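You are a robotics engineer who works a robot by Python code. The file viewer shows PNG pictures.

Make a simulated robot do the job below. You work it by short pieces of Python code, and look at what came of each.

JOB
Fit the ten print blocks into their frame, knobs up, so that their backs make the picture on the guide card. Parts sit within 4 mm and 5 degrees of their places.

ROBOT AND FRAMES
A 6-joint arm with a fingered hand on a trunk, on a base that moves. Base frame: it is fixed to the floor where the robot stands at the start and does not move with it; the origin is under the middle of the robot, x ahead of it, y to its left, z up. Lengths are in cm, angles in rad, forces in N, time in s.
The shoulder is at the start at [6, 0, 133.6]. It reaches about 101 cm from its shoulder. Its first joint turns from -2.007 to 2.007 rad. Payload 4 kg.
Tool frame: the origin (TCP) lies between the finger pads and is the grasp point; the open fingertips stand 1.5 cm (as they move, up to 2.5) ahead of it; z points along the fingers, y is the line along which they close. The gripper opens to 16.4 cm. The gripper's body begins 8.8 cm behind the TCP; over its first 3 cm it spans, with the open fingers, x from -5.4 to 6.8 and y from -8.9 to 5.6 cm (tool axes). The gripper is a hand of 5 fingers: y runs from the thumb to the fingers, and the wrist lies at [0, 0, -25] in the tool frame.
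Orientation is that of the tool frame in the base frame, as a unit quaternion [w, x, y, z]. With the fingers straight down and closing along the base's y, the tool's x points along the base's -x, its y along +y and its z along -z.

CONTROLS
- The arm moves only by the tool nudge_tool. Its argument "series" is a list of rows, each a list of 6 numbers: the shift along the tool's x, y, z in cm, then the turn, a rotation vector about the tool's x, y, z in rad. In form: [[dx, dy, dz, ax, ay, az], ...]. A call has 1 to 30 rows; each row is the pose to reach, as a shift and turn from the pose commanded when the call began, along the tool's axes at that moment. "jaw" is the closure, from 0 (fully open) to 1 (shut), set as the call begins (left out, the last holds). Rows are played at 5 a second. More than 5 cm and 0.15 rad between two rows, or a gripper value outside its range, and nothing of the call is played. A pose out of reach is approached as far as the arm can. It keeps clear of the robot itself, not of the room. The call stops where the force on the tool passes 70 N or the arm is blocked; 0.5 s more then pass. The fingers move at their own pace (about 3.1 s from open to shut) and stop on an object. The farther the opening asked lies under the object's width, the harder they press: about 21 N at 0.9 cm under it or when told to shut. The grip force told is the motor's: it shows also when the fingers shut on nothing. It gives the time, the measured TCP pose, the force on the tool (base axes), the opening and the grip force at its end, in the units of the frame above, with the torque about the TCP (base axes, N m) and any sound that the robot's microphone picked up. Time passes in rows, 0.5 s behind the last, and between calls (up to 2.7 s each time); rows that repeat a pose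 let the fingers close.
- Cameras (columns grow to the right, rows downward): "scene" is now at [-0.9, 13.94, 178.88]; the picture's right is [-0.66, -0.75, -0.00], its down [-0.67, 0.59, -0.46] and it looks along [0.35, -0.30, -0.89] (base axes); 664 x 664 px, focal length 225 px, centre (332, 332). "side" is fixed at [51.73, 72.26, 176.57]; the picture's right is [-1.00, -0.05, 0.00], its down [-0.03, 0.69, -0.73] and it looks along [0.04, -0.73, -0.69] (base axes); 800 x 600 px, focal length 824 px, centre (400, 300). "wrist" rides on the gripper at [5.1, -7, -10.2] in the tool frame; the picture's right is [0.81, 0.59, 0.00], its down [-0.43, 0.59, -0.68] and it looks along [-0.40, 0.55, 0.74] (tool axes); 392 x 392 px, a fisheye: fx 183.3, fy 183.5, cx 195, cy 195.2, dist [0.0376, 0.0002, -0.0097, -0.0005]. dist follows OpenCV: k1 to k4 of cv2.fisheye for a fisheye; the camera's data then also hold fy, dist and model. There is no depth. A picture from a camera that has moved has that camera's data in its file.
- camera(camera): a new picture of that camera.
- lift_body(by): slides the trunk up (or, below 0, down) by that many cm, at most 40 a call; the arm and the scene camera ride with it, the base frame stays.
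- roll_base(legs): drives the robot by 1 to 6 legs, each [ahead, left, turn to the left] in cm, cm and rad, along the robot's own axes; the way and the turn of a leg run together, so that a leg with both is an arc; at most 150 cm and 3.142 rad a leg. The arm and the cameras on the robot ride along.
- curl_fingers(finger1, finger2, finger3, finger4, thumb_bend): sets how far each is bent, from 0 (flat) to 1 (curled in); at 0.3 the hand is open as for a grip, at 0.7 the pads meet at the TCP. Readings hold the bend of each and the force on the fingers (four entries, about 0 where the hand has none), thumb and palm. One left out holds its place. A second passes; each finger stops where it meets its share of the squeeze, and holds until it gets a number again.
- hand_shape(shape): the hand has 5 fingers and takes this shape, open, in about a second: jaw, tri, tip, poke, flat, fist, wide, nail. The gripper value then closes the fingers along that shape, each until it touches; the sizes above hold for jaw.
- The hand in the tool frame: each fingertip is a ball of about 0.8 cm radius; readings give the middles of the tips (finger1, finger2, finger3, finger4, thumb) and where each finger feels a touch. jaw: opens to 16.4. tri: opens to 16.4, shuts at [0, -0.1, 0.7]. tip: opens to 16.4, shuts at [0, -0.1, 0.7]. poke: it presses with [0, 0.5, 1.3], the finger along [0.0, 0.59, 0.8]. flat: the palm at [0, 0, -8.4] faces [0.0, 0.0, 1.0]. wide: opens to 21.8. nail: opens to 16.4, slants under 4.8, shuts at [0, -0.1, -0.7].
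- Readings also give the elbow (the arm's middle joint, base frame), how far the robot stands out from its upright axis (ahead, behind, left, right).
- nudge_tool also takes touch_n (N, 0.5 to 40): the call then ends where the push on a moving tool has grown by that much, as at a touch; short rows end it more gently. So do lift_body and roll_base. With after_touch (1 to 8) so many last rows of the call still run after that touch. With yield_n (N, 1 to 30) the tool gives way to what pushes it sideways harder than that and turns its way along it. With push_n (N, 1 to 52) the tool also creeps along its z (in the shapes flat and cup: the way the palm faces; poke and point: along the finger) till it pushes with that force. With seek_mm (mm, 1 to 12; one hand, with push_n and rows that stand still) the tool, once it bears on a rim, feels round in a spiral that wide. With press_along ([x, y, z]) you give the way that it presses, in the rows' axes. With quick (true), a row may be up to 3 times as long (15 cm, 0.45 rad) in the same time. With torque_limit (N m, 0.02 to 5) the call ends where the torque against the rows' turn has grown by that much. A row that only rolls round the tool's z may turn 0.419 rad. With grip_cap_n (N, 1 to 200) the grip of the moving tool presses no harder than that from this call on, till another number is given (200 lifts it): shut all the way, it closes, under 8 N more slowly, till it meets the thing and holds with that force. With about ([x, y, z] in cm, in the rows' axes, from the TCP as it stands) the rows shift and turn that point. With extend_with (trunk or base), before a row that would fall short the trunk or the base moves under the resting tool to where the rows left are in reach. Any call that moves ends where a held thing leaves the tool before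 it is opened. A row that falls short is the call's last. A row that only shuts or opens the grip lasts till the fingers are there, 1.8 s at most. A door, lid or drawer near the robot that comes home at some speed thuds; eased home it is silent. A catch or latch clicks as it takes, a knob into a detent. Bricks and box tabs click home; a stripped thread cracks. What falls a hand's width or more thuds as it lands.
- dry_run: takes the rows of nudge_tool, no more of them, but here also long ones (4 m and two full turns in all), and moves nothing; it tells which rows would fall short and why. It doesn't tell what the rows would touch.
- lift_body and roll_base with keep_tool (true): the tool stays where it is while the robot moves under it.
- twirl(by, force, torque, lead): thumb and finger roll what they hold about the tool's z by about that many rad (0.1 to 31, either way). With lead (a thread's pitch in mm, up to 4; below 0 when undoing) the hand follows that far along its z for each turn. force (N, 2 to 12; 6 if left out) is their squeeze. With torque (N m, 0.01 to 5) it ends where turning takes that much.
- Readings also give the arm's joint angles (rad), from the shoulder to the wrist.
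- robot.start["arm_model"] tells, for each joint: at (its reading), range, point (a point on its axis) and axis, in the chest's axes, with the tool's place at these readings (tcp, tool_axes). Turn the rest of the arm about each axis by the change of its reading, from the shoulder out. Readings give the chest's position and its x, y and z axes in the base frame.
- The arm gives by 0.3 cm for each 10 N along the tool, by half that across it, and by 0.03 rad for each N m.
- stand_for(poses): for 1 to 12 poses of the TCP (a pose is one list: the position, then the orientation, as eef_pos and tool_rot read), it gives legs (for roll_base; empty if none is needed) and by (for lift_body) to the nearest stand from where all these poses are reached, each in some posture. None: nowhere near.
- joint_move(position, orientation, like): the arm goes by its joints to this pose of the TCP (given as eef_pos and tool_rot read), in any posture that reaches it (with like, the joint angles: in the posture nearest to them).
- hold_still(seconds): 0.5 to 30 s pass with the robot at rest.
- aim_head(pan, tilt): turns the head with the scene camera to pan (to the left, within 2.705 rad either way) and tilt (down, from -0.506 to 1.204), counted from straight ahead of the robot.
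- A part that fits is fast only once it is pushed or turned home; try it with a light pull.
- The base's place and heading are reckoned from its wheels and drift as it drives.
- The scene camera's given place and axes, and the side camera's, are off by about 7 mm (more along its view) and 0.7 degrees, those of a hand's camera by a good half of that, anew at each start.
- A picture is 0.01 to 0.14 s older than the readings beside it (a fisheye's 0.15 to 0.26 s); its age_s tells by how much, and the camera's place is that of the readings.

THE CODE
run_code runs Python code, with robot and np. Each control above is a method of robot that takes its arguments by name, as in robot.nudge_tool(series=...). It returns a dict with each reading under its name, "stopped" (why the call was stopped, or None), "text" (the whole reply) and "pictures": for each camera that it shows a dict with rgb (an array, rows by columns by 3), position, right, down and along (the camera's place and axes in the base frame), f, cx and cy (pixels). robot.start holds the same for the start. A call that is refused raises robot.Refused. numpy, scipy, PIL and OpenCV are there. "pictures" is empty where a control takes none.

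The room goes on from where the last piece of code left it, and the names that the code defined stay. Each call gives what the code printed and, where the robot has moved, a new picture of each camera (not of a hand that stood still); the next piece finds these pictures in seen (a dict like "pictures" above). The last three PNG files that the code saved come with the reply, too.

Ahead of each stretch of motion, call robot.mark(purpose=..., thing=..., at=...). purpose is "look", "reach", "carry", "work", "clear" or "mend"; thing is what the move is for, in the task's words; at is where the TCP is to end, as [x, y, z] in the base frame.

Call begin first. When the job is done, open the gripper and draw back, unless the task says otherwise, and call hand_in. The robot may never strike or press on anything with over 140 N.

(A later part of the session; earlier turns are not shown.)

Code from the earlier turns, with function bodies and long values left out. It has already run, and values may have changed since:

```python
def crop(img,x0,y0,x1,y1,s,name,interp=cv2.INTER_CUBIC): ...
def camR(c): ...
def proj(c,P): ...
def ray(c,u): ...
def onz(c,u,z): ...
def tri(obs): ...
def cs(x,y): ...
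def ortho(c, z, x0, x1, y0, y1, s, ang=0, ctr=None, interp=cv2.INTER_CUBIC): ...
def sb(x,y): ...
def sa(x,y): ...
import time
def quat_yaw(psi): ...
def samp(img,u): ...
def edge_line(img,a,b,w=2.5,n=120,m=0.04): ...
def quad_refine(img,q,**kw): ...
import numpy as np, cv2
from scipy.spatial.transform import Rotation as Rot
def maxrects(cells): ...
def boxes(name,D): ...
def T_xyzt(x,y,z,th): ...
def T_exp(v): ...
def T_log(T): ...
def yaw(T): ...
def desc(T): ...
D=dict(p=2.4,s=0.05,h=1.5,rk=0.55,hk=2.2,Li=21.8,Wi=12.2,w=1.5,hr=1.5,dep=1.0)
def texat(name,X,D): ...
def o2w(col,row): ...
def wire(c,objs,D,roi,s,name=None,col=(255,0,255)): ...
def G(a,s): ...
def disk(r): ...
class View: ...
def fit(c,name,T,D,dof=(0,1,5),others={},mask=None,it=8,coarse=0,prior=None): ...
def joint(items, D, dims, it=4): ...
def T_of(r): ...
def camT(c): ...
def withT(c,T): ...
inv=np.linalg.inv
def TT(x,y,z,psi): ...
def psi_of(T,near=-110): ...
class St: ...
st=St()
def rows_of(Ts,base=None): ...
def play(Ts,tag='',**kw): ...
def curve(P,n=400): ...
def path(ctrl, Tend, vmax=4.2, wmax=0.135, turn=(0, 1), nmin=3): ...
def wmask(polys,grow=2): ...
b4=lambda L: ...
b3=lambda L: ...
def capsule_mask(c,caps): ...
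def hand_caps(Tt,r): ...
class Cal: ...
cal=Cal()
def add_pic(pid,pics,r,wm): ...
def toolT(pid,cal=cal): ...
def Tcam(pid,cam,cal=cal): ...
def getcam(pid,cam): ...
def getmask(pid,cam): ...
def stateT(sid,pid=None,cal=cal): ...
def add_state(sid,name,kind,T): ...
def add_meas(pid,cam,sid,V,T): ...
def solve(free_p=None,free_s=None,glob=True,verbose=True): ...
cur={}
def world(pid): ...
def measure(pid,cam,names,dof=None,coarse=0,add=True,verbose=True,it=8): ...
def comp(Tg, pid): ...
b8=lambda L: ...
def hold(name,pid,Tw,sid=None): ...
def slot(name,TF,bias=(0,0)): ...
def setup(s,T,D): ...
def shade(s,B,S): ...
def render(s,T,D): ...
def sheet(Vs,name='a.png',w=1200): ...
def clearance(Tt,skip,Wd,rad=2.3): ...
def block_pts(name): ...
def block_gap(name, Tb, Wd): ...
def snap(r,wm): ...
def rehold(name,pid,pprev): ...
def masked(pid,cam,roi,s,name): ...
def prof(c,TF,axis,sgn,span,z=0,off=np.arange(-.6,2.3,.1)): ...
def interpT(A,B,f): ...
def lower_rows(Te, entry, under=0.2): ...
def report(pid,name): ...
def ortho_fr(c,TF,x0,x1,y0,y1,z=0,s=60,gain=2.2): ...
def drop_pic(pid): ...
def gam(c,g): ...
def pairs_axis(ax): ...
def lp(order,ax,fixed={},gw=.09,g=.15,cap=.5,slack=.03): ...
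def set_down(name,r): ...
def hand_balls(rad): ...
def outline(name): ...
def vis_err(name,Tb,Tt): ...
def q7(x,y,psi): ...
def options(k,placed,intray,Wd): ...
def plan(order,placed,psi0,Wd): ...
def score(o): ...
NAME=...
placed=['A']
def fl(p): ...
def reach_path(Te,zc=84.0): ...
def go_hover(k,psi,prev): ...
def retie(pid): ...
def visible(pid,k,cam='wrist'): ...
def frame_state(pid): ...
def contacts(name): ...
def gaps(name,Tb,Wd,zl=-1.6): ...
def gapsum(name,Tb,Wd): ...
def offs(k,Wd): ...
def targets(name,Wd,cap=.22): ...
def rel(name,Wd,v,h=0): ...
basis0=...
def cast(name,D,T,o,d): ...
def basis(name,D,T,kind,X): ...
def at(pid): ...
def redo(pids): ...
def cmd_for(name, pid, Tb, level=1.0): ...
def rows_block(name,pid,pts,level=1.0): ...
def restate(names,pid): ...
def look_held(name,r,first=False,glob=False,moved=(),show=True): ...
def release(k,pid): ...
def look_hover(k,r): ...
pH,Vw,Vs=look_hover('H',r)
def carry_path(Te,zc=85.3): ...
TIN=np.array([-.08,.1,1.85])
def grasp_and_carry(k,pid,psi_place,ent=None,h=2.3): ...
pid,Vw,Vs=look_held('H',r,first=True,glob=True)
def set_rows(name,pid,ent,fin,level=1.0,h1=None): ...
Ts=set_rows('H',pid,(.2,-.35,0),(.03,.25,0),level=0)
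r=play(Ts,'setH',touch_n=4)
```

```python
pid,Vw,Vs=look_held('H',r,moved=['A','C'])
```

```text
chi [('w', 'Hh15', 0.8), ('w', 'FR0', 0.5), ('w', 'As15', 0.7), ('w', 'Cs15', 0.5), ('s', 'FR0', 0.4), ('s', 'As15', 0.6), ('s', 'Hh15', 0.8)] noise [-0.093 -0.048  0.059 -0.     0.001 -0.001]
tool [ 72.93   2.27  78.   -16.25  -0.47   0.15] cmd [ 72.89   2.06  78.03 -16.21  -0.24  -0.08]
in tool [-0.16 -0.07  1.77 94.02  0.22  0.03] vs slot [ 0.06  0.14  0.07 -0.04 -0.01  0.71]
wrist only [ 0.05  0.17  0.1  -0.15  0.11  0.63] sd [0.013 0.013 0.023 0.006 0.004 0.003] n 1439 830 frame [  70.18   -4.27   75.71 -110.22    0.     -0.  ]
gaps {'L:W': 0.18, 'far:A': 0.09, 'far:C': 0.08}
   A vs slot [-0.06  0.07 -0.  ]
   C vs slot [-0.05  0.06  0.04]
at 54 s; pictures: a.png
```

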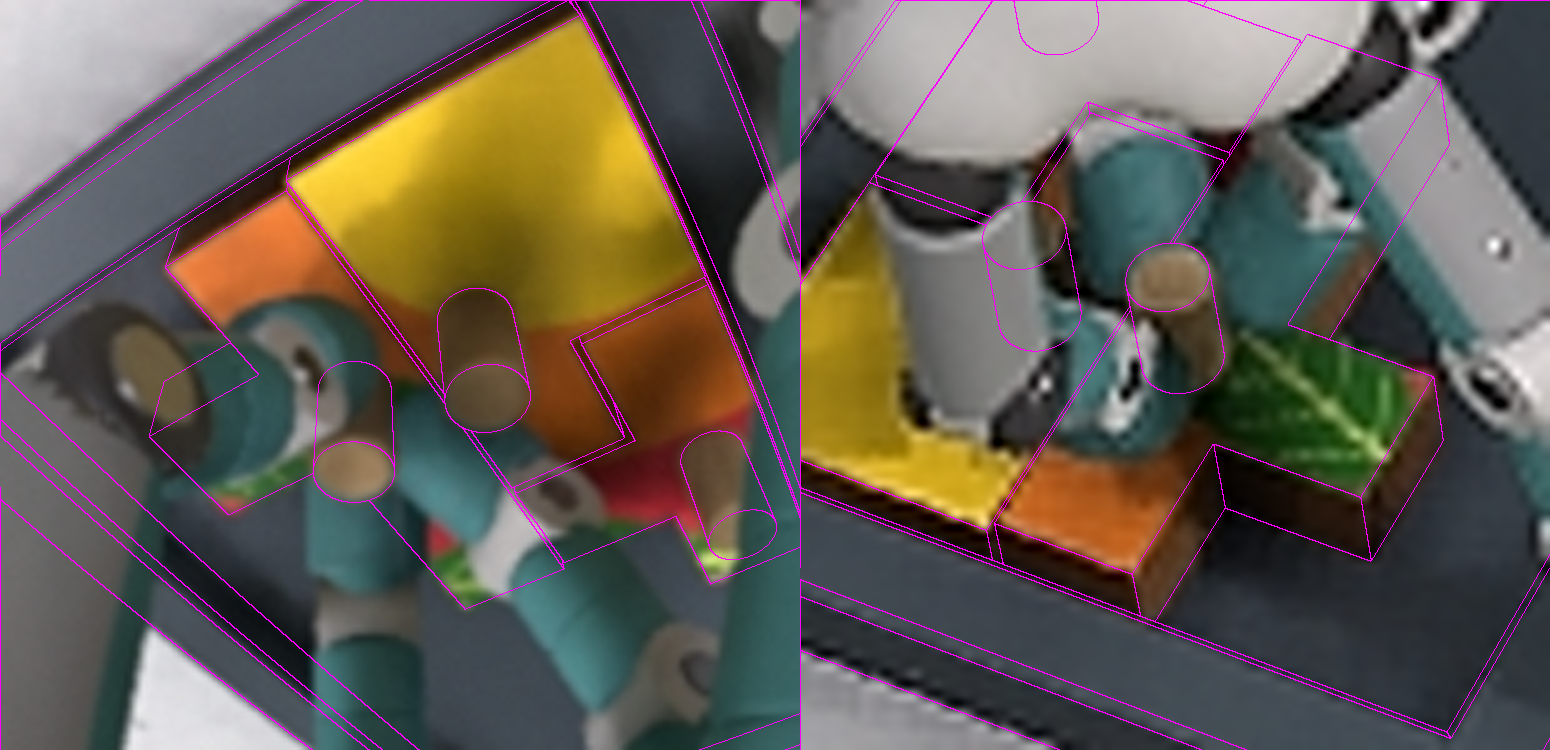

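```python
Wd=world(pid); Yw=Wd['FR'][:3,1]; Ts=[]
for d in (.1,.2,.2,.2):
    T=st.cmd.copy(); T[:3,3]+=Yw*d+[0,0,.03]; Ts.append(T)
r=play(Ts[:2],'snugH',touch_n=5); print(r['text'])
```

```text
snugH t 54.8 stop None pos [73.01, 1.85, 78.02] err [-0.07 -0.14 -0.04] [ 0.16  0.32 -0.  ] F [-3.9, 1.3, 2.1] w 0.74 gf 12.1
t: 54.8
eef_pos: [73.01, 1.85, 78.02]
tool_rot: [0.0, 0.99, -0.141, -0.005]
force: [-3.9, 1.3, 2.1]
ft_torque: [-0.02, 0.05, 0.06]
grip_width: 0.74
finger_force: 12.1
shape: tri
bend: [0.2, 0.7, 0.68, 0.27, 0.68]
finger forces: [0.1, 4.6, 10.3, 0.1, 11.8, 0.0]
fingertips: [[9.45, -3.06, 0.24], [0.46, 0.82, 0.5], [-0.79, 0.87, 0.7], [-8.87, -2.9, 0.57], [0.01, -1.22, 0.62]]
touch: [-, [0.06, 0.32, 0.56], [-0.48, 0.51, 0.7], -, [-0.1, -0.82, 0.76]]
joint angles: [-0.255, 1.319, 0.0, 1.41, 0.009, 0.419, 2.098]
elbow: [53.78, -3.08, 138.35]
joints allow a turn about the tool's z of: [0.873, -5.061]
trunk travel left (down, up): [-86.4, 12.6]
robot x, y, heading: [14.26, -11.8, -0.001]
stands out: [70.2, 32.9, 30.8, 30.8]
chest position: [14.07, -11.9, 133.53]
chest axes: [[1.0, -0.0017, -0.0016], [0.0017, 1.0, -0.0016], [0.0016, 0.0016, 1.0]]
head pan, tilt: [-0.719, 1.093]
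at 55 s; pictures: scene, wrist, side
```

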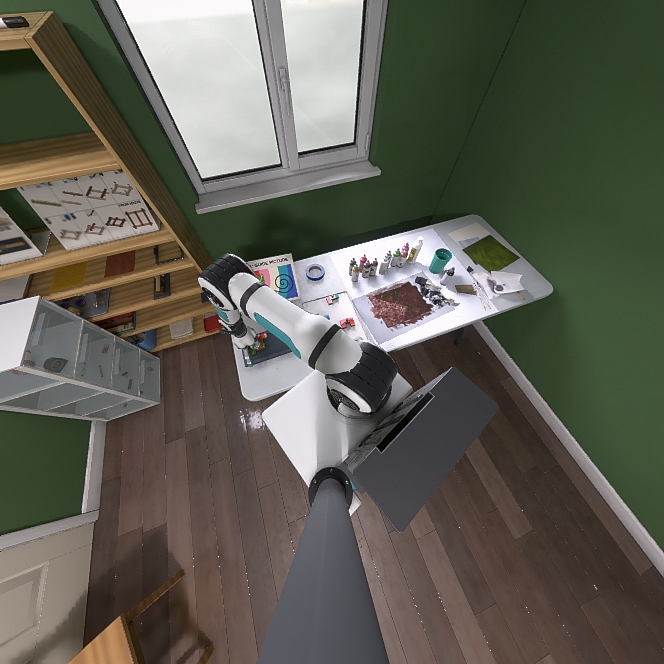

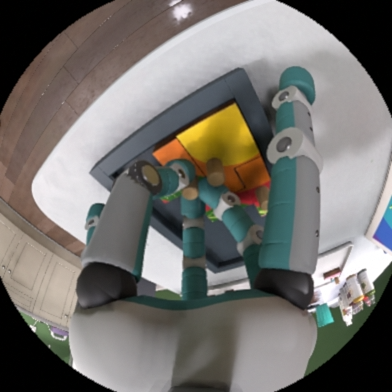

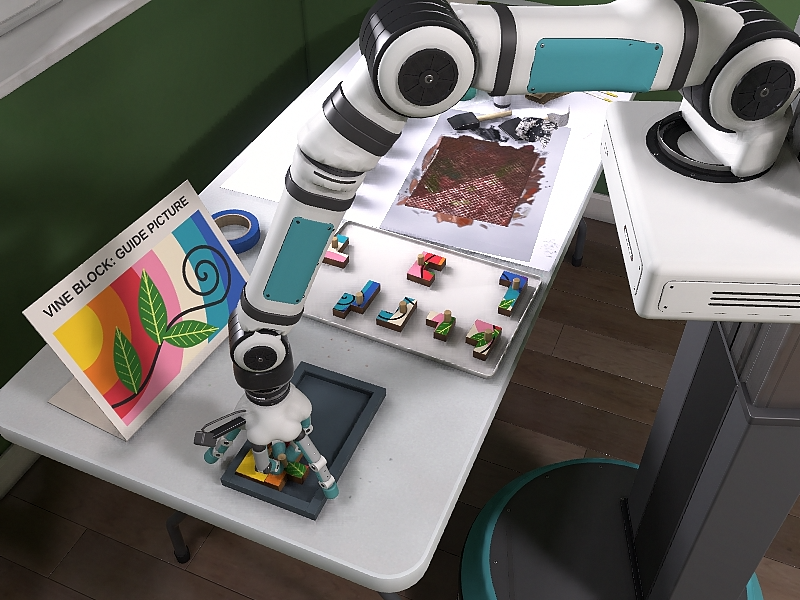

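```python
pid,Vw,Vs=look_held('H',r,moved=['A','C']); crop(seen['wrist']['rgb'],150,90,280,220,8,'b.png'); print(desc(Vs['FR'].T))
```

```text
chi [('w', 'Hh16', 0.9), ('w', 'FR0', 0.5), ('w', 'As16', 0.8), ('w', 'Cs16', 0.8), ('s', 'FR0', 0.4), ('s', 'As16', 0.6), ('s', 'Hh16', 1.0)] noise [-0.111 -0.067  0.096  0.     0.001 -0.001]
tool [ 72.98   2.23  78.01 -16.15  -0.55   0.06] cmd [ 73.08   1.99  78.06 -16.21  -0.24  -0.08]
in tool [-0.22 -0.11  1.74 94.29  1.56  0.35] vs slot [ 0.04  0.14  0.11 -0.22  0.11  2.12]
wrist only [ 0.03  0.18  0.15 -0.36  0.33  1.91] sd [0.013 0.014 0.023 0.006 0.005 0.003] n 1442 844 frame [  70.18   -4.27   75.71 -110.22    0.     -0.  ]
gaps {'L:W': 0.16, 'far:A': 0.12, 'far:C': 0.14}
   A vs slot [-0.06  0.06 -0.05]
   C vs slot [-0.04  0.05 -0.12]
[  70.19   -4.28   75.71 -110.17    0.      0.  ]
at 55 s; pictures: a.png, b.png
```

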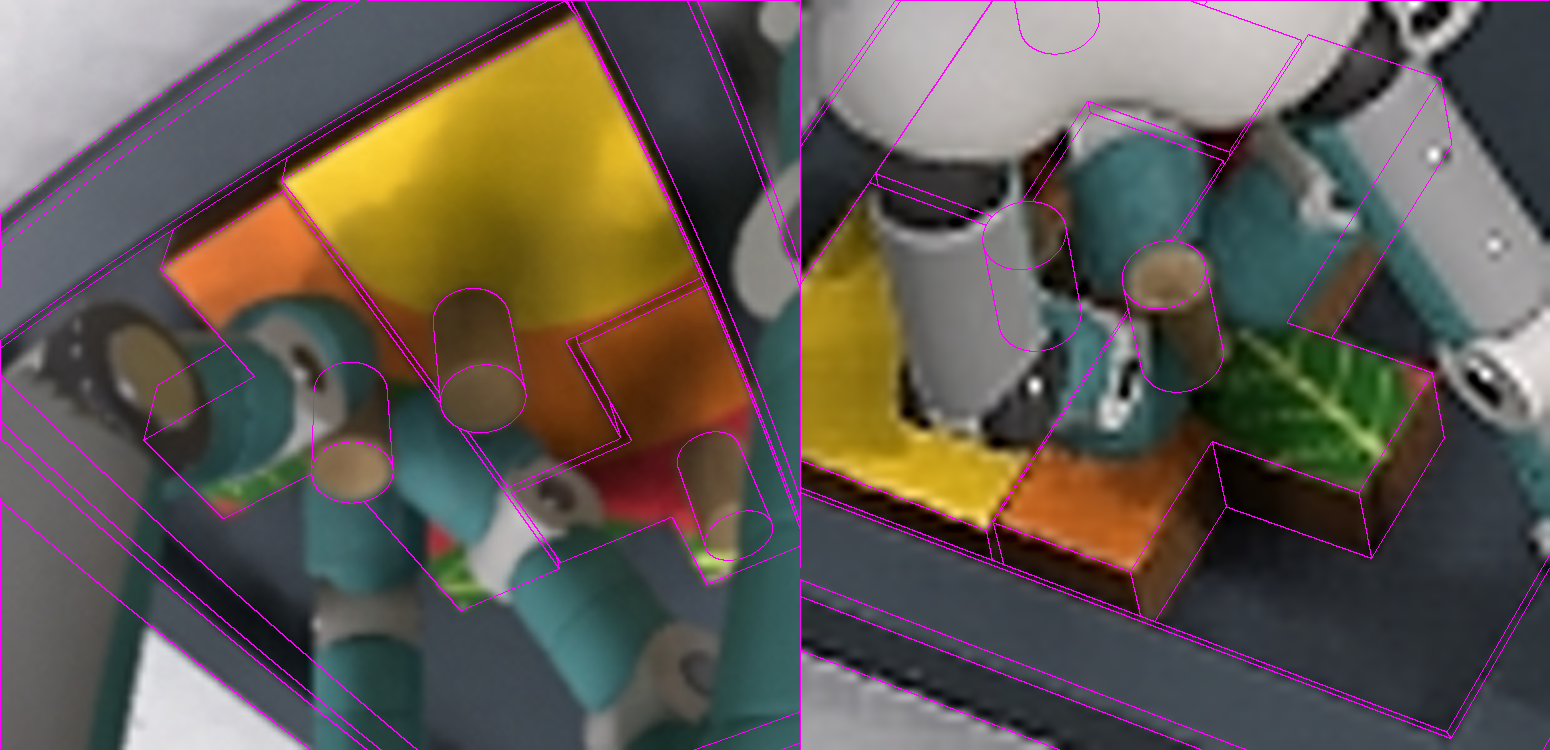

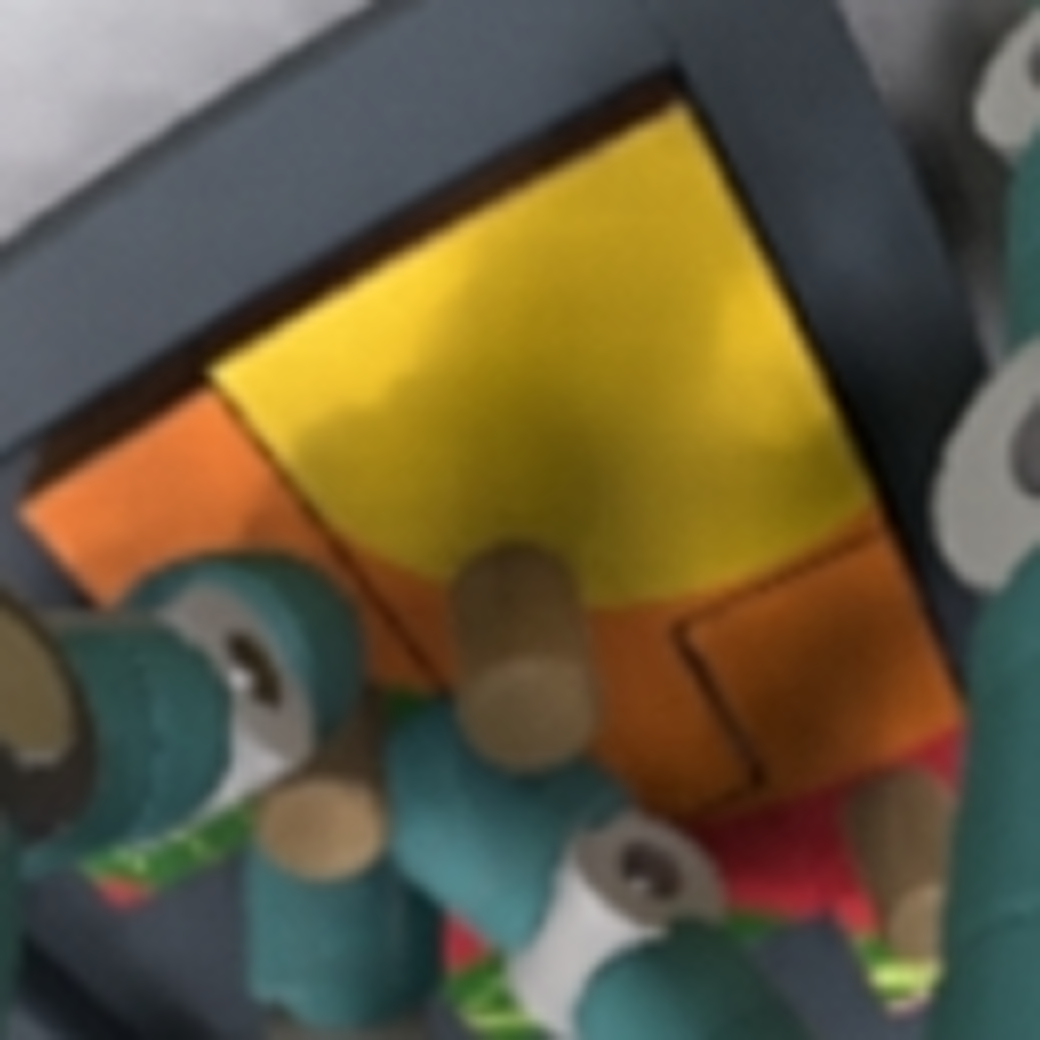

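```python
lib5=r'''
def basis(name,D,T,kind,X):
    B=basis0(name,D,T,kind,X)
    if name=='FR':
        R=T[:3,:3]
        for k,n in {9:R[:,0],10:-R[:,0],11:R[:,1],12:-R[:,1]}.items(): B[kind==k,19:22]=[1,n[0],n[1]]
    else:
        ix=np.nonzero(kind==1)[0]; x=X[ix,0]; y=X[ix,1]; ins=np.zeros(len(ix),bool)
        for lo,hi in boxes(name,{**D,'s':D['st']}): ins|=(x>lo[0])&(x<hi[0])&(y>lo[1])&(y<hi[1])
        o=ix[~ins]; B[o]=0; B[o,5]=1.15; B[o,8]=.5
    return B
'''
exec(lib5); D['st']=0.085; D['s']=0.05
now=dict(cur)
for sets,cam in [([(2,'A'),(2,'D'),(3,'B'),(3,'C'),(10,'G'),(10,'C'),(13,'J'),(13,'H')],'wrist'),([(1,k) for k in 'ACDEFGHIJ'],'side')]:
    items=[]
    for p_,k in sets:
        at(p_); V=measure(p_,cam,[k],add=False,verbose=False)[k]; items.append([V,V.T,(0,1,5)])
    _=joint(items,D,['s','st','h','rk','hk'],6)
cur.clear(); cur.update(now)
crop(cal.pic[10]['pics']['wrist']['rgb'],95,25,215,135,10,'a.png');
```

```text
{'s': (0.059, 0.001), 'st': (0.083, 0.001), 'h': (1.557, 0.006), 'rk': (0.617, 0.002), 'hk': (1.989, 0.007)} 2.6903005
{'s': (0.074, 0.002), 'st': (0.08, 0.005), 'h': (1.596, 0.006), 'rk': (0.613, 0.005), 'hk': (1.944, 0.013)} 4.167956
at 55 s; pictures: a.png
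```

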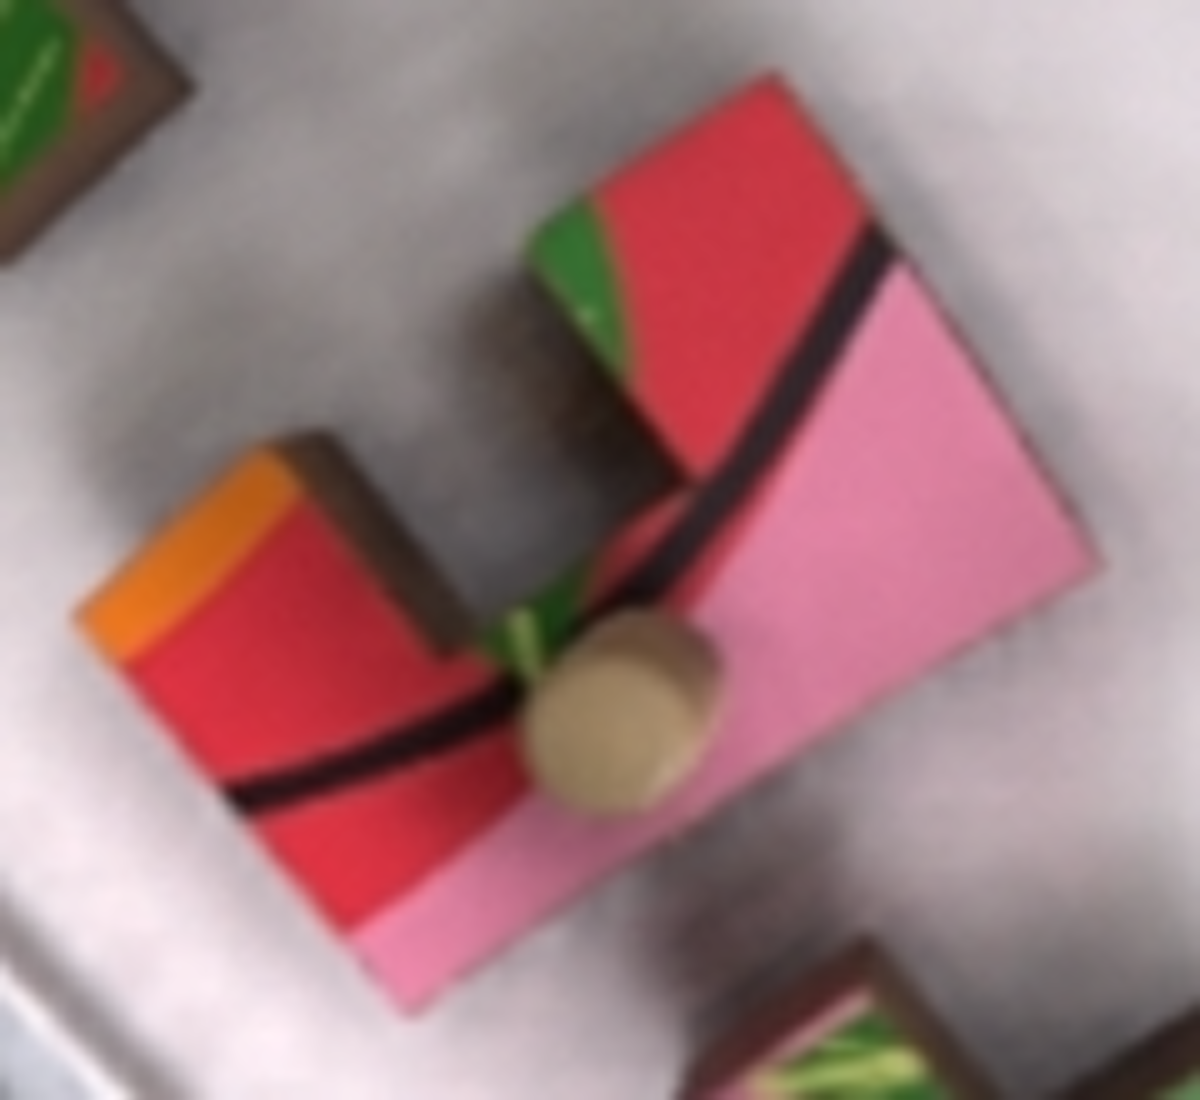

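```python
D.update(s=0.06,st=0.083); GW=0.08; GB=0.10
def gaps(name,Tb,Wd,zl=-1.6):
    out=[]; Ts=slot(name,Wd['FR'])
    for j,n,p in contacts(name):
        if j!='W' and j not in placed: continue
        Tn=Ts if j=='W' else Wd[j]@inv(slot(j,Wd['FR']))@Ts
        q=(inv(Tn)@Tb@np.r_[p[:2],zl,1])[:3]; out.append((float(n@(p-q))+(GW if j=='W' else GB),j,{(1,0):'R',(-1,0):'L',(0,1):'far',(0,-1):'near'}[tuple(n[:2].astype(int))]))
    return out
lp0=lp
def lp(order,ax,fixed={},gw=None): return lp0(order,ax,fixed,gw=GW,g=GB,cap=.45,slack=.01)
FX=[{'A':-.06,'C':-.08,'H':.04},{'A':.06,'C':.06,'H':.14}]
import itertools
t0=time.time(); sc=[]
for pm in itertools.permutations('JDEBFI'):
    o='ACHG'+''.join(pm); sc.append((round(sum(lp(o,ax,FX[ax])[0] for ax in(0,1)),2),o))
sc.sort(reverse=True); print(time.time()-t0, sc[:12])
Wd=world(pid)
for o in [s[1] for s in sc[:6]]+['ACHGJDEBFI','ACHGFBIEDJ','ACHGFIBEJD','ACHGIFBEDJ','ACHGJDBEFI']:
    c,pth=plan(o[3:],'ACH',-196,Wd); print(o,round(c,1),[(p[0],p[1],p[2]) for p in pth] if c<999 else pth)
    for ax in(0,1):
        _,x,pl=lp(o,ax,FX[ax]); print('   ',' '.join(f'{k}:{x[k]:+.2f}/{pl[k]:.2f}' for k in o[3:]))
```

```text
2.4539144039154053 [(10.52, 'ACHGJDEBFI'), (10.4, 'ACHGJDEIBF'), (10.4, 'ACHGJDEBIF'), (10.39, 'ACHGJIFBED'), (10.37, 'ACHGJIFDEB'), (10.37, 'ACHGJIDFEB'), (10.37, 'ACHGJDIFEB'), (10.37, 'ACHGJDEIFB'), (10.36, 'ACHGJIDEBF'), (10.36, 'ACHGJDIEBF'), (10.33, 'ACHGJIDEFB'), (10.33, 'ACHGJDIEFB')]
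ACHGJDEBFI 11.9 [('G', -199, -15), ('J', -17, -15), ('D', -52, 40), ('E', 38, -50), ('B', -50, -50), ('F', -111, -200), ('I', -200, -15)]
    G:-0.05/0.20 J:+0.07/0.45 D:+0.07/0.45 E:+0.16/0.45 B:+0.16/0.35 F:-0.05/0.32 I:-0.14/0.32
    G:-0.07/0.32 J:-0.07/0.45 D:-0.16/0.25 E:-0.16/0.45 B:+0.07/0.34 F:+0.15/0.45 I:-0.07/0.32
ACHGJDEIBF 12.9 [('G', -199, -15), ('J', -17, -15), ('D', -52, 40), ('E', 38, -50), ('I', -35, -210), ('B', -185, -185), ('F', -116, -205)]
    G:-0.05/0.20 J:+0.07/0.45 D:+0.07/0.45 E:+0.16/0.45 I:-0.14/0.32 B:+0.16/0.35 F:-0.05/0.32
    G:-0.07/0.32 J:-0.07/0.45 D:-0.16/0.25 E:-0.16/0.45 I:-0.07/0.32 B:+0.07/0.34 F:+0.15/0.33
ACHGJDEBIF 12.9 [('G', -199, -15), ('J', -17, -15), ('D', -52, 40), ('E', 38, -50), ('B', -10, -10), ('I', 35, -140), ('F', -111, -200)]
    G:-0.05/0.20 J:+0.07/0.45 D:+0.07/0.45 E:+0.16/0.45 B:+0.16/0.35 I:-0.14/0.32 F:-0.05/0.32
    G:-0.07/0.32 J:-0.07/0.45 D:-0.16/0.25 E:-0.16/0.45 B:+0.07/0.34 I:-0.07/0.32 F:+0.15/0.33
ACHGJIFBED 12.3 [('G', -184, 0), ('J', -2, 0), ('I', 35, -140), ('F', -111, -200), ('B', -195, -195), ('E', -152, -240), ('D', -252, -160)]
    G:-0.05/0.20 J:+0.07/0.45 I:-0.14/0.32 F:-0.05/0.45 B:-0.14/0.45 E:-0.14/0.45 D:+0.07/0.32
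    G:-0.07/0.32 J:-0.07/0.45 I:-0.07/0.32 F:-0.16/0.33 B:+0.07/0.34 E:+0.16/0.34 D:+0.07/0.25
ACHGJIFDEB 13.1 [('G', -184, 0), ('J', -2, 0), ('I', 35, -140), ('F', -116, -205), ('D', -232, -140), ('E', -132, -220), ('B', -195, -195)]
    G:-0.05/0.20 J:+0.07/0.45 I:-0.14/0.32 F:-0.05/0.45 D:+0.07/0.45 E:+0.16/0.32 B:-0.14/0.32
    G:-0.07/0.32 J:-0.07/0.45 I:-0.07/0.32 F:-0.16/0.33 D:-0.16/0.25 E:-0.16/0.45 B:+0.07/0.34
ACHGJIDFEB 13.0 [('G', -184, 0), ('J', -2, 0), ('I', 0, -175), ('D', -157, -65), ('F', -106, -195), ('E', -132, -220), ('B', -195, -195)]
    G:-0.05/0.20 J:+0.07/0.45 I:-0.14/0.32 D:+0.07/0.45 F:-0.05/0.45 E:+0.16/0.32 B:-0.14/0.32
    G:-0.07/0.32 J:-0.07/0.45 I:-0.07/0.32 D:-0.16/0.25 F:-0.16/0.33 E:-0.16/0.45 B:+0.07/0.34
ACHGJDEBFI 11.9 [('G', -199, -15), ('J', -17, -15), ('D', -52, 40), ('E', 38, -50), ('B', -50, -50), ('F', -111, -200), ('I', -200, -15)]
    G:-0.05/0.20 J:+0.07/0.45 D:+0.07/0.45 E:+0.16/0.45 B:+0.16/0.35 F:-0.05/0.32 I:-0.14/0.32
    G:-0.07/0.32 J:-0.07/0.45 D:-0.16/0.25 E:-0.16/0.45 B:+0.07/0.34 F:+0.15/0.45 I:-0.07/0.32
ACHGFBIEDJ 12.3 [('G', -144, 40), ('F', 39, -50), ('B', -25, -25), ('I', -20, -195), ('E', -152, -240), ('D', -252, -160), ('J', -192, -190)]
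    G:-0.05/0.20 F:-0.05/0.45 B:-0.14/0.45 I:-0.14/0.45 E:-0.14/0.45 D:-0.20/0.32 J:+0.07/0.32
    G:-0.07/0.32 F:-0.00/0.45 B:+0.07/0.18 I:+0.07/0.18 E:+0.16/0.45 D:+0.07/0.45 J:-0.07/0.25
ACHGFIBEJD 12.5 [('G', -144, 40), ('F', 39, -50), ('I', -20, -195), ('B', -190, -190), ('E', -152, -240), ('J', -232, -230), ('D', -232, -140)]
    G:-0.05/0.20 F:-0.05/0.45 I:-0.14/0.45 B:-0.14/0.45 E:-0.14/0.45 J:+0.07/0.32 D:+0.07/0.32
    G:-0.07/0.32 F:-0.00/0.45 I:+0.09/0.18 B:+0.07/0.18 E:+0.16/0.45 J:-0.07/0.27 D:+0.07/0.25
ACHGIFBEDJ 11.9 [('G', -179, 5), ('I', 35, -140), ('F', -111, -200), ('B', -190, -190), ('E', -152, -240), ('D', -252, -160), ('J', -192, -190)]
    G:-0.05/0.20 I:-0.14/0.45 F:-0.05/0.45 B:-0.14/0.45 E:-0.14/0.45 D:-0.20/0.32 J:+0.07/0.32
    G:-0.07/0.32 I:+0.04/0.32 F:-0.05/0.22 B:+0.07/0.23 E:+0.16/0.45 D:+0.07/0.45 J:-0.07/0.22
ACHGJDBEFI 11.6 [('G', -199, -15), ('J', -17, -15), ('D', -52, 40), ('B', 30, 30), ('E', -7, -95), ('F', -111, -200), ('I', -200, -15)]
    G:-0.05/0.20 J:+0.07/0.45 D:+0.07/0.45 B:+0.04/0.35 E:+0.16/0.23 F:-0.05/0.20 I:-0.14/0.32
    G:-0.07/0.32 J:-0.07/0.45 D:-0.16/0.25 B:+0.07/0.45 E:+0.16/0.34 F:+0.15/0.45 I:+0.20/0.32
at 55 s; pictures: none, as the robot has not moved
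```

```python
release('H',pid); st.off_tray=np.array([.05,.25,.1])
r=go_hover('G',-199,'H')
```

```text
openH t 57.1 stop None pos [73.0, 1.86, 78.01] err [-0.08 -0.13 -0.05] [ 0.13  0.1  -0.  ] F [0.1, 0.0, 0.1] w 2.25 gf 0.0
15 rows; least gap (2.05, 'G', 0) first [-0.01 -0.03  1.84] [-0.54 -1.32  4.85]
hoverG t 61.2 stop None pos [54.0, -43.59, 81.07] err [-0.1  -0.09 -0.01] [-0.08 -0.45 -0.34] F [-0.6, -0.1, -0.4] w 2.51 gf 0.0
at 61 s; pictures: scene, wrist, side
```

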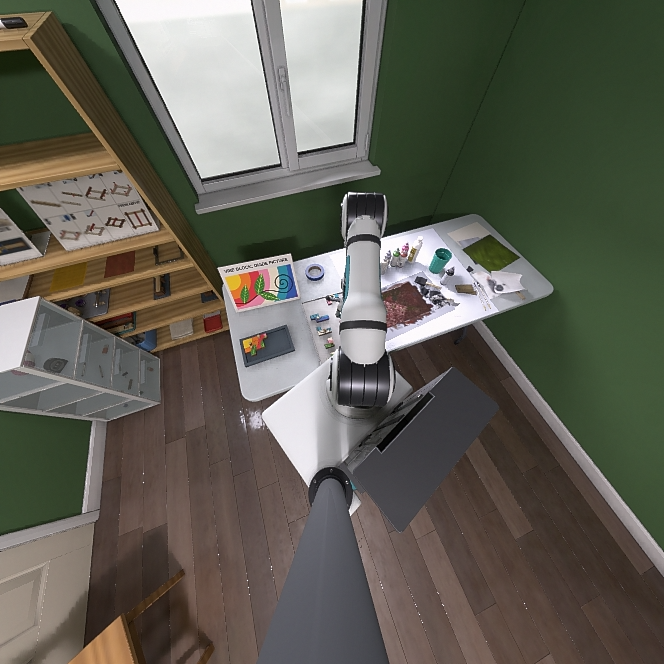

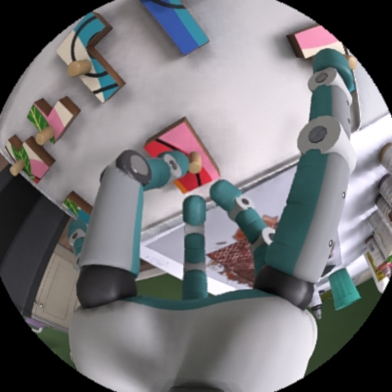

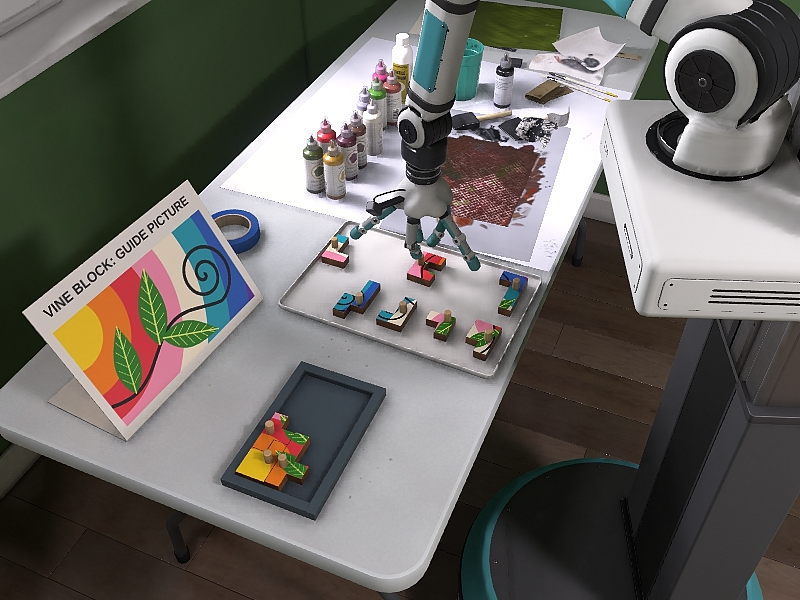

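```python
pH,Vw,Vs=look_hover('G',r); print(targets('G',world(pH)))
```

```text
17 side FR [  70.17   -4.27   75.71 -110.21    0.      0.  ] d [-0.01  0.    0.  ] 0.01 rms 2.0 n 13475
17 side A [  75.01    1.67   76.16 -110.33    0.      0.  ] d [ 0.01 -0.03  0.  ] -0.07 rms 3.8 n 1708
17 side C [  75.61   -3.61   76.16 -110.28    0.      0.  ] d [0.04 0.06 0.  ] 0.05 rms 3.6 n 1356
17 side E [ 56.79 -30.99  75.73 -21.79   0.     0.  ] d [-0.01 -0.01  0.  ] -0.04 rms 3.8 n 1237
17 side F [ 49.05 -29.1   75.73 -20.8    0.     0.  ] d [0. 0. 0.] 0.34 rms 3.3 n 1053
17 side G [ 54.06 -43.75  75.73  65.63   0.     0.  ] d [ 0. -0.  0.] 0.2 rms 4.2 n 1243
17 side H [  72.77    2.34   76.16 -110.14    0.      0.  ] d [-0.02 -0.06  0.  ] 0.3 rms 3.3 n 2096
17 wrist E [ 56.76 -30.85  75.73 -21.54   0.     0.  ] d [-0.04  0.13  0.  ] 0.22 rms 3.0 n 3708
17 wrist F [ 48.99 -28.94  75.73 -20.47   0.     0.  ] d [-0.06  0.16  0.  ] 0.68 rms 2.9 n 2235
17 wrist G [ 54.04 -43.67  75.73  65.44   0.     0.  ] d [-0.01  0.08  0.  ] 0.01 rms 2.6 n 2600
chi [('s', 'FR0', 0.4), ('s', 'E0', 0.4), ('s', 'F0', 0.8), ('s', 'G0', 0.9), ('w', 'E0', 0.2), ('w', 'F0', 2.1), ('w', 'G0', 1.0), ('s', 'As17', 0.5), ('s', 'Cs17', 0.4), ('s', 'Hs17', 0.4)] noise [ 0.048  0.087  0.01  -0.002  0.     0.001]
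tool [ 54.04 -43.62  80.98 -19.51   0.37  -0.  ] cmd [ 54.1  -43.5   81.08 -19.     0.     0.  ] G [ 54.05 -43.75  75.73  65.43   0.     0.  ]
   A vs slot [-0.05  0.08 -0.1 ]
   C vs slot [-0.1   0.07 -0.07]
   H vs slot [0.1  0.14 0.06]
(array([0.10255346, 0.08403236, 0.00108297]), array([ 0.01, -0.07,  0.  ]), array([0.10000006, 0.16021549]))
at 61 s; pictures: a.png
```

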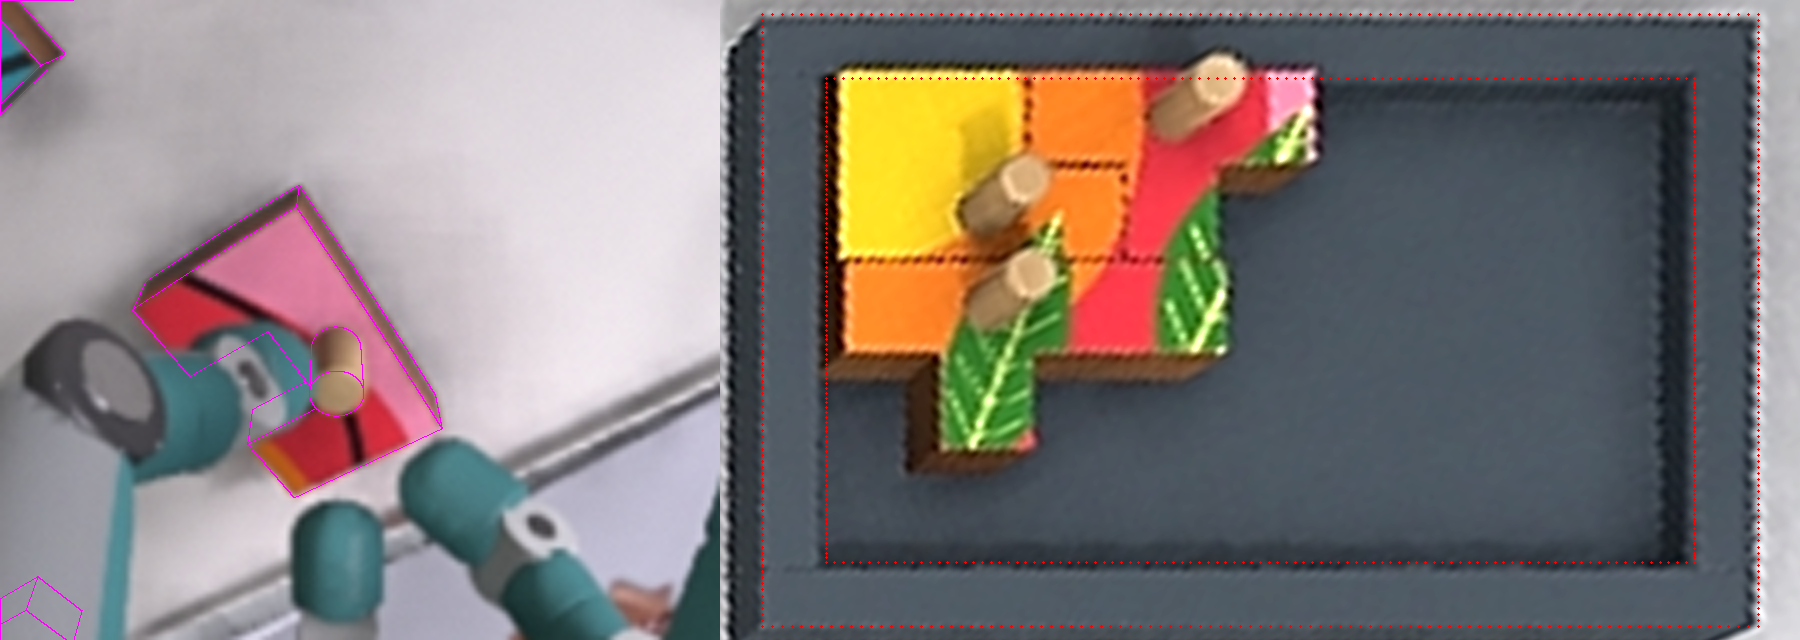

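```python
TIN=np.array([-.13,.06,1.83])
r=grasp_and_carry('G',pH,-15,ent=(.5,0.0,0),h=2.45)
```

```text
shift [ 0.04 -0.06 -3.33] gap (4.8, 'B', 15)
entry [0.5 0.  0. ] final [ 0.01 -0.07  0.  ] margins [0.1  0.16]
27 rows, psi -14.6 hand gap (1.5, 'C', 26) block gap (1.05, 'H')
downG t 62.3 stop None pos [54.17, -43.53, 77.67] err [ 0.03  0.03 -0.08] [-0.08 -0.45 -0.34] F [-0.4, 0.1, -0.2] w 2.51 gf 0.1
closeG t 63.8 stop None pos [54.16, -43.52, 77.7] err [ 0.02  0.04 -0.05] [-0.08 -0.45 -0.34] F [-1.0, -1.0, -0.9] w 0.81 gf 8.7
[0.1, 4.8, 5.9, 0.0, 8.3, 0.1] [[10.42, -3.43, -0.25], [0.83, 1.1, 0.6], [-0.85, 1.17, 0.72], [-10.42, -3.41, -0.36], [-0.01, -1.14, 0.66]]
carryG t 70.3 stop None pos [68.18, 3.45, 80.47] err [ 0.32 -0.2   0.03] [ 0.08 -0.24 -0.64] F [0.0, -0.8, -0.1] w 0.8 gf 11.9
[0.0, 6.6, 7.9, 0.0, 11.2, 0.0]
at 70 s; pictures: scene, wrist, side
```

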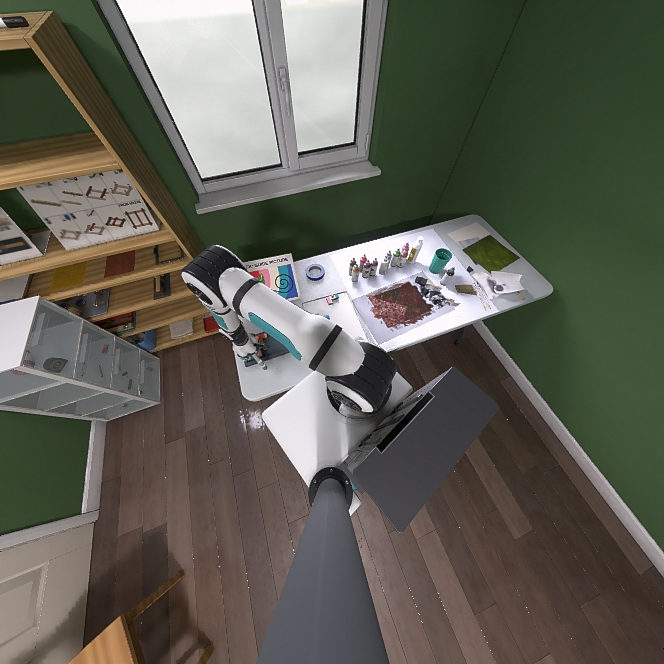

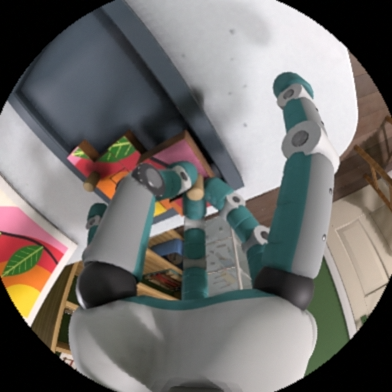

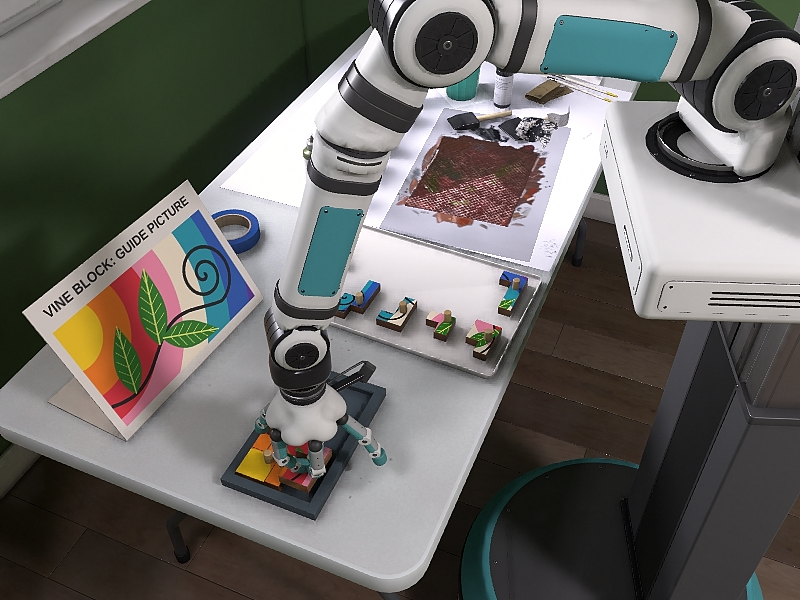

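```python
pid,Vw,Vs=look_held('G',r,first=True,glob=True); print(targets('G',world(pid)))
```

```text
cost 379.8 n 129 side [-0.579  0.08   0.395 -0.001  0.001  0.003] 
 mount [ 0.053 -0.231 -0.312  0.002  0.004  0.007] [0.029 0.048 0.052 0.001 0.001 0.001] z {'tray': 75.74, 'fr': 75.73} [0.07 0.07]
chi [('w', 'Gh18', 0.8), ('w', 'FR0', 1.1), ('w', 'Cs17', 0.6), ('w', 'Hs17', 0.7), ('s', 'FR0', 0.3), ('s', 'As17', 0.3), ('s', 'Hs17', 0.7), ('s', 'Gh18', 1.0)] noise [ 0.021  0.186  0.027 -0.     0.002  0.002]
tool [ 68.18   3.61  80.33 164.66   0.21  -0.18] cmd [ 67.86   3.65  80.44 165.35   0.     0.  ]
in tool [  0.11   0.21   1.68 -83.33  -1.87  -0.02] vs slot [ 0.29  0.06  2.48 -1.76 -0.24  1.61]
wrist only [ 0.32  0.01  2.48 -1.63 -0.47  1.6 ] sd [0.027 0.027 0.069 0.005 0.004 0.003] n 2194 918 frame [  70.2    -4.29   75.73 -110.25    0.     -0.  ]
gaps {'R:H': -0.21, 'L:W': 0.34, 'far:H': 0.14, 'near:W': -0.02, 'L:H': 0.34}
   A vs slot [-0.05  0.08 -0.12]
   C vs slot [-0.09  0.07 -0.11]
   H vs slot [ 0.1   0.15 -0.03]
(array([ 0.09806259,  0.08646968, -0.00051295]), array([ 0.01, -0.07,  0.  ]), array([0.10000049, 0.16466124]))
at 70 s; pictures: a.png
```

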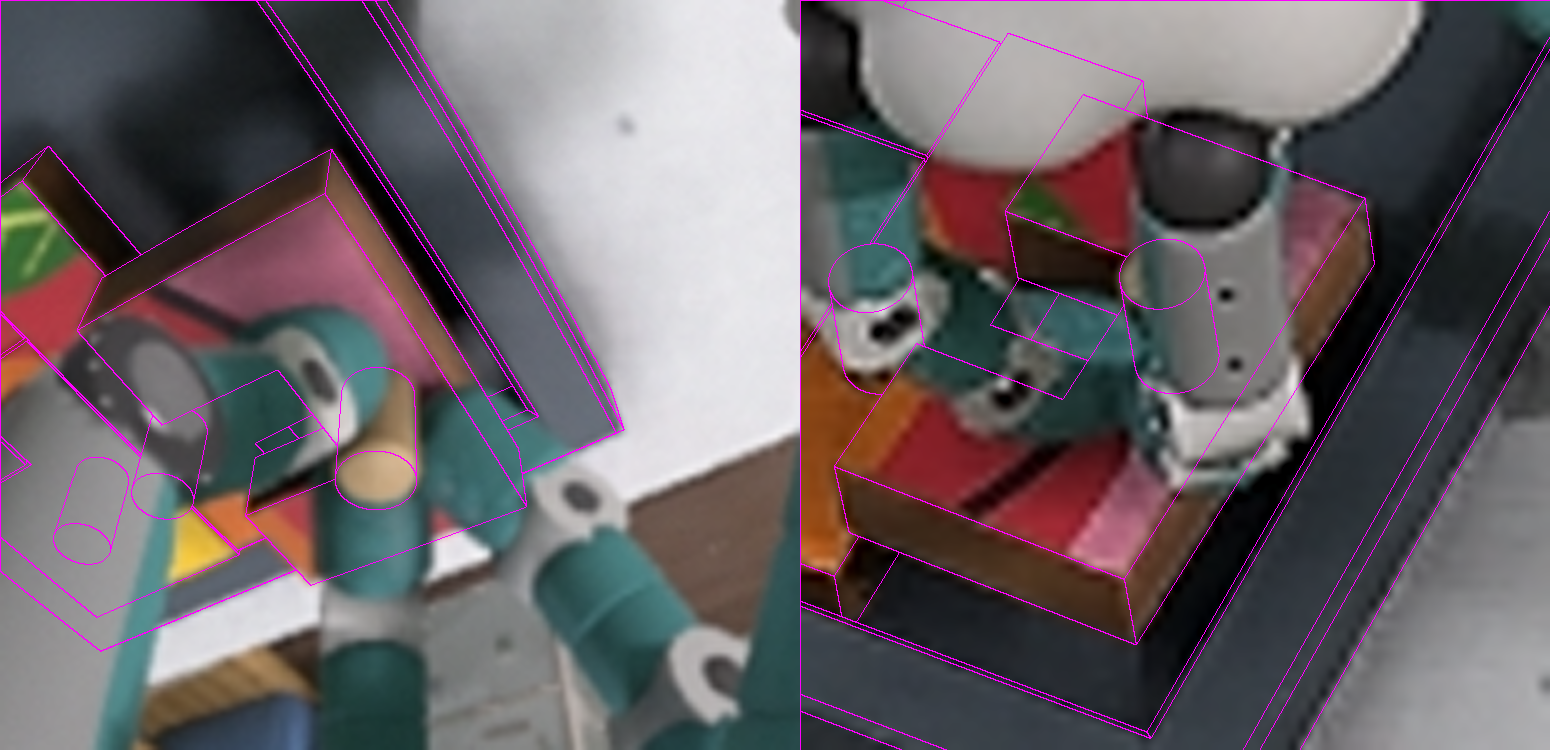

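```python
def align(name,pid,ent,h=1.85,level=1.0):
    Wd=world(pid); Te=cmd_for(name,pid,rel(name,Wd,ent,h),level); Ts=[interpT(st.cmd,Te,f) for f in(.4,.8,1)]
    print('move',(Te[:3,3]-st.cmd[:3,3]).round(2),np.degrees(Rot.from_matrix(Te[:3,:3]@st.cmd[:3,:3].T).as_rotvec()).round(2))
    robot.mark(purpose='carry',thing=NAME[name],at=fl(Te[:3,3]-[0,0,h]))
    return play(Ts,'align'+name)
r=align('G',pid,(.08,.07,0),1.87)
```

```text
move [ 0.05  0.2  -0.6 ] [-0.31 -1.6   1.77]
alignG t 71.2 stop None pos [68.11, 3.69, 79.77] err [ 0.21 -0.16 -0.07] [-0.28 -0.41 -0.67] F [0.0, -0.4, -0.8] w 0.8 gf 12.3
at 71 s; pictures: scene, wrist, side
```

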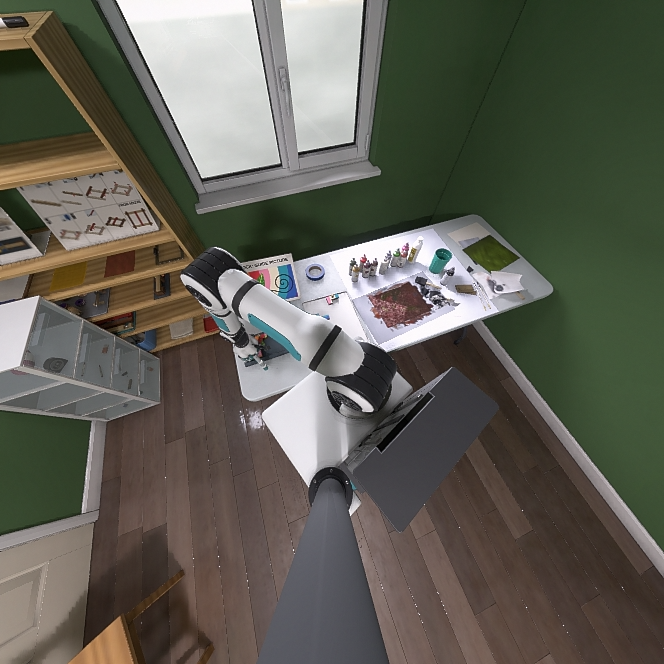

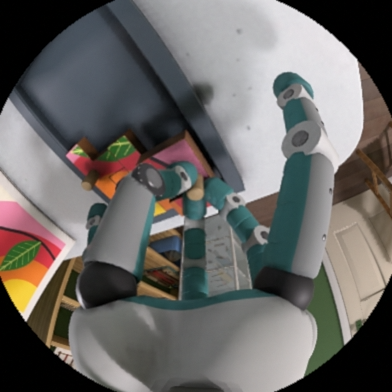

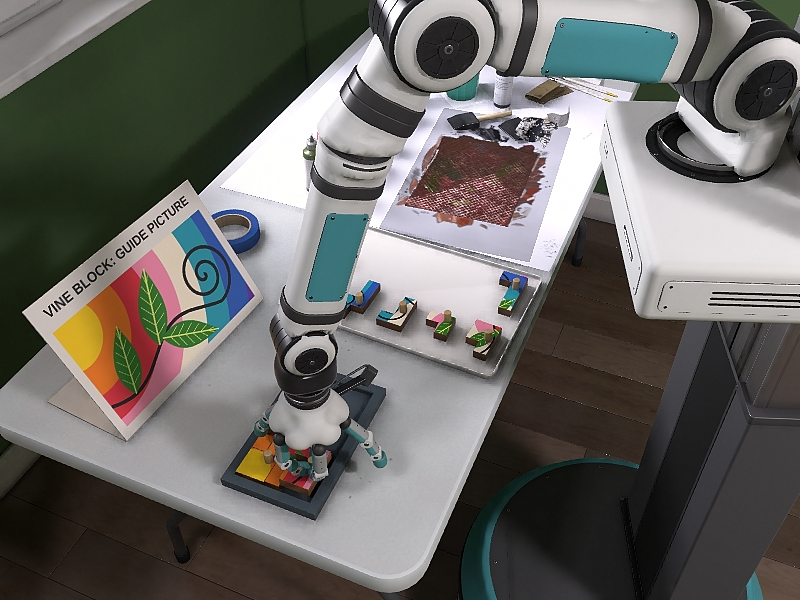

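```python
pid,Vw,Vs=look_held('G',r)
```

```text
chi [('w', 'Gh19', 1.0), ('w', 'FR0', 0.5), ('w', 'Cs17', 1.1), ('w', 'Hs17', 1.5), ('s', 'FR0', 0.5), ('s', 'As17', 0.3), ('s', 'Hs17', 0.6), ('s', 'Gh19', 1.2)] noise [-0.105 -0.111 -0.03   0.002  0.     0.003]
tool [ 68.14   3.63  79.8  166.31   2.08  -0.71] cmd [ 67.9    3.85  79.84 167.12   1.6   -0.28]
in tool [  0.12   0.22   1.71 -83.37  -1.88   0.23] vs slot [ 0.28  0.05  1.91 -0.08 -0.39 -0.35]
wrist only [ 0.28  0.04  1.94 -0.06 -0.27 -0.26] sd [0.013 0.013 0.023 0.005 0.005 0.003] n 2198 858 frame [  70.2    -4.29   75.73 -110.25    0.     -0.  ]
gaps {'R:H': -0.09, 'L:W': 0.37, 'far:H': 0.19, 'near:W': 0.14, 'L:H': 0.29}
   A vs slot [-0.05  0.08 -0.12]
   C vs slot [-0.09  0.07 -0.11]
   H vs slot [ 0.1   0.15 -0.03]
at 71 s; pictures: a.png
```

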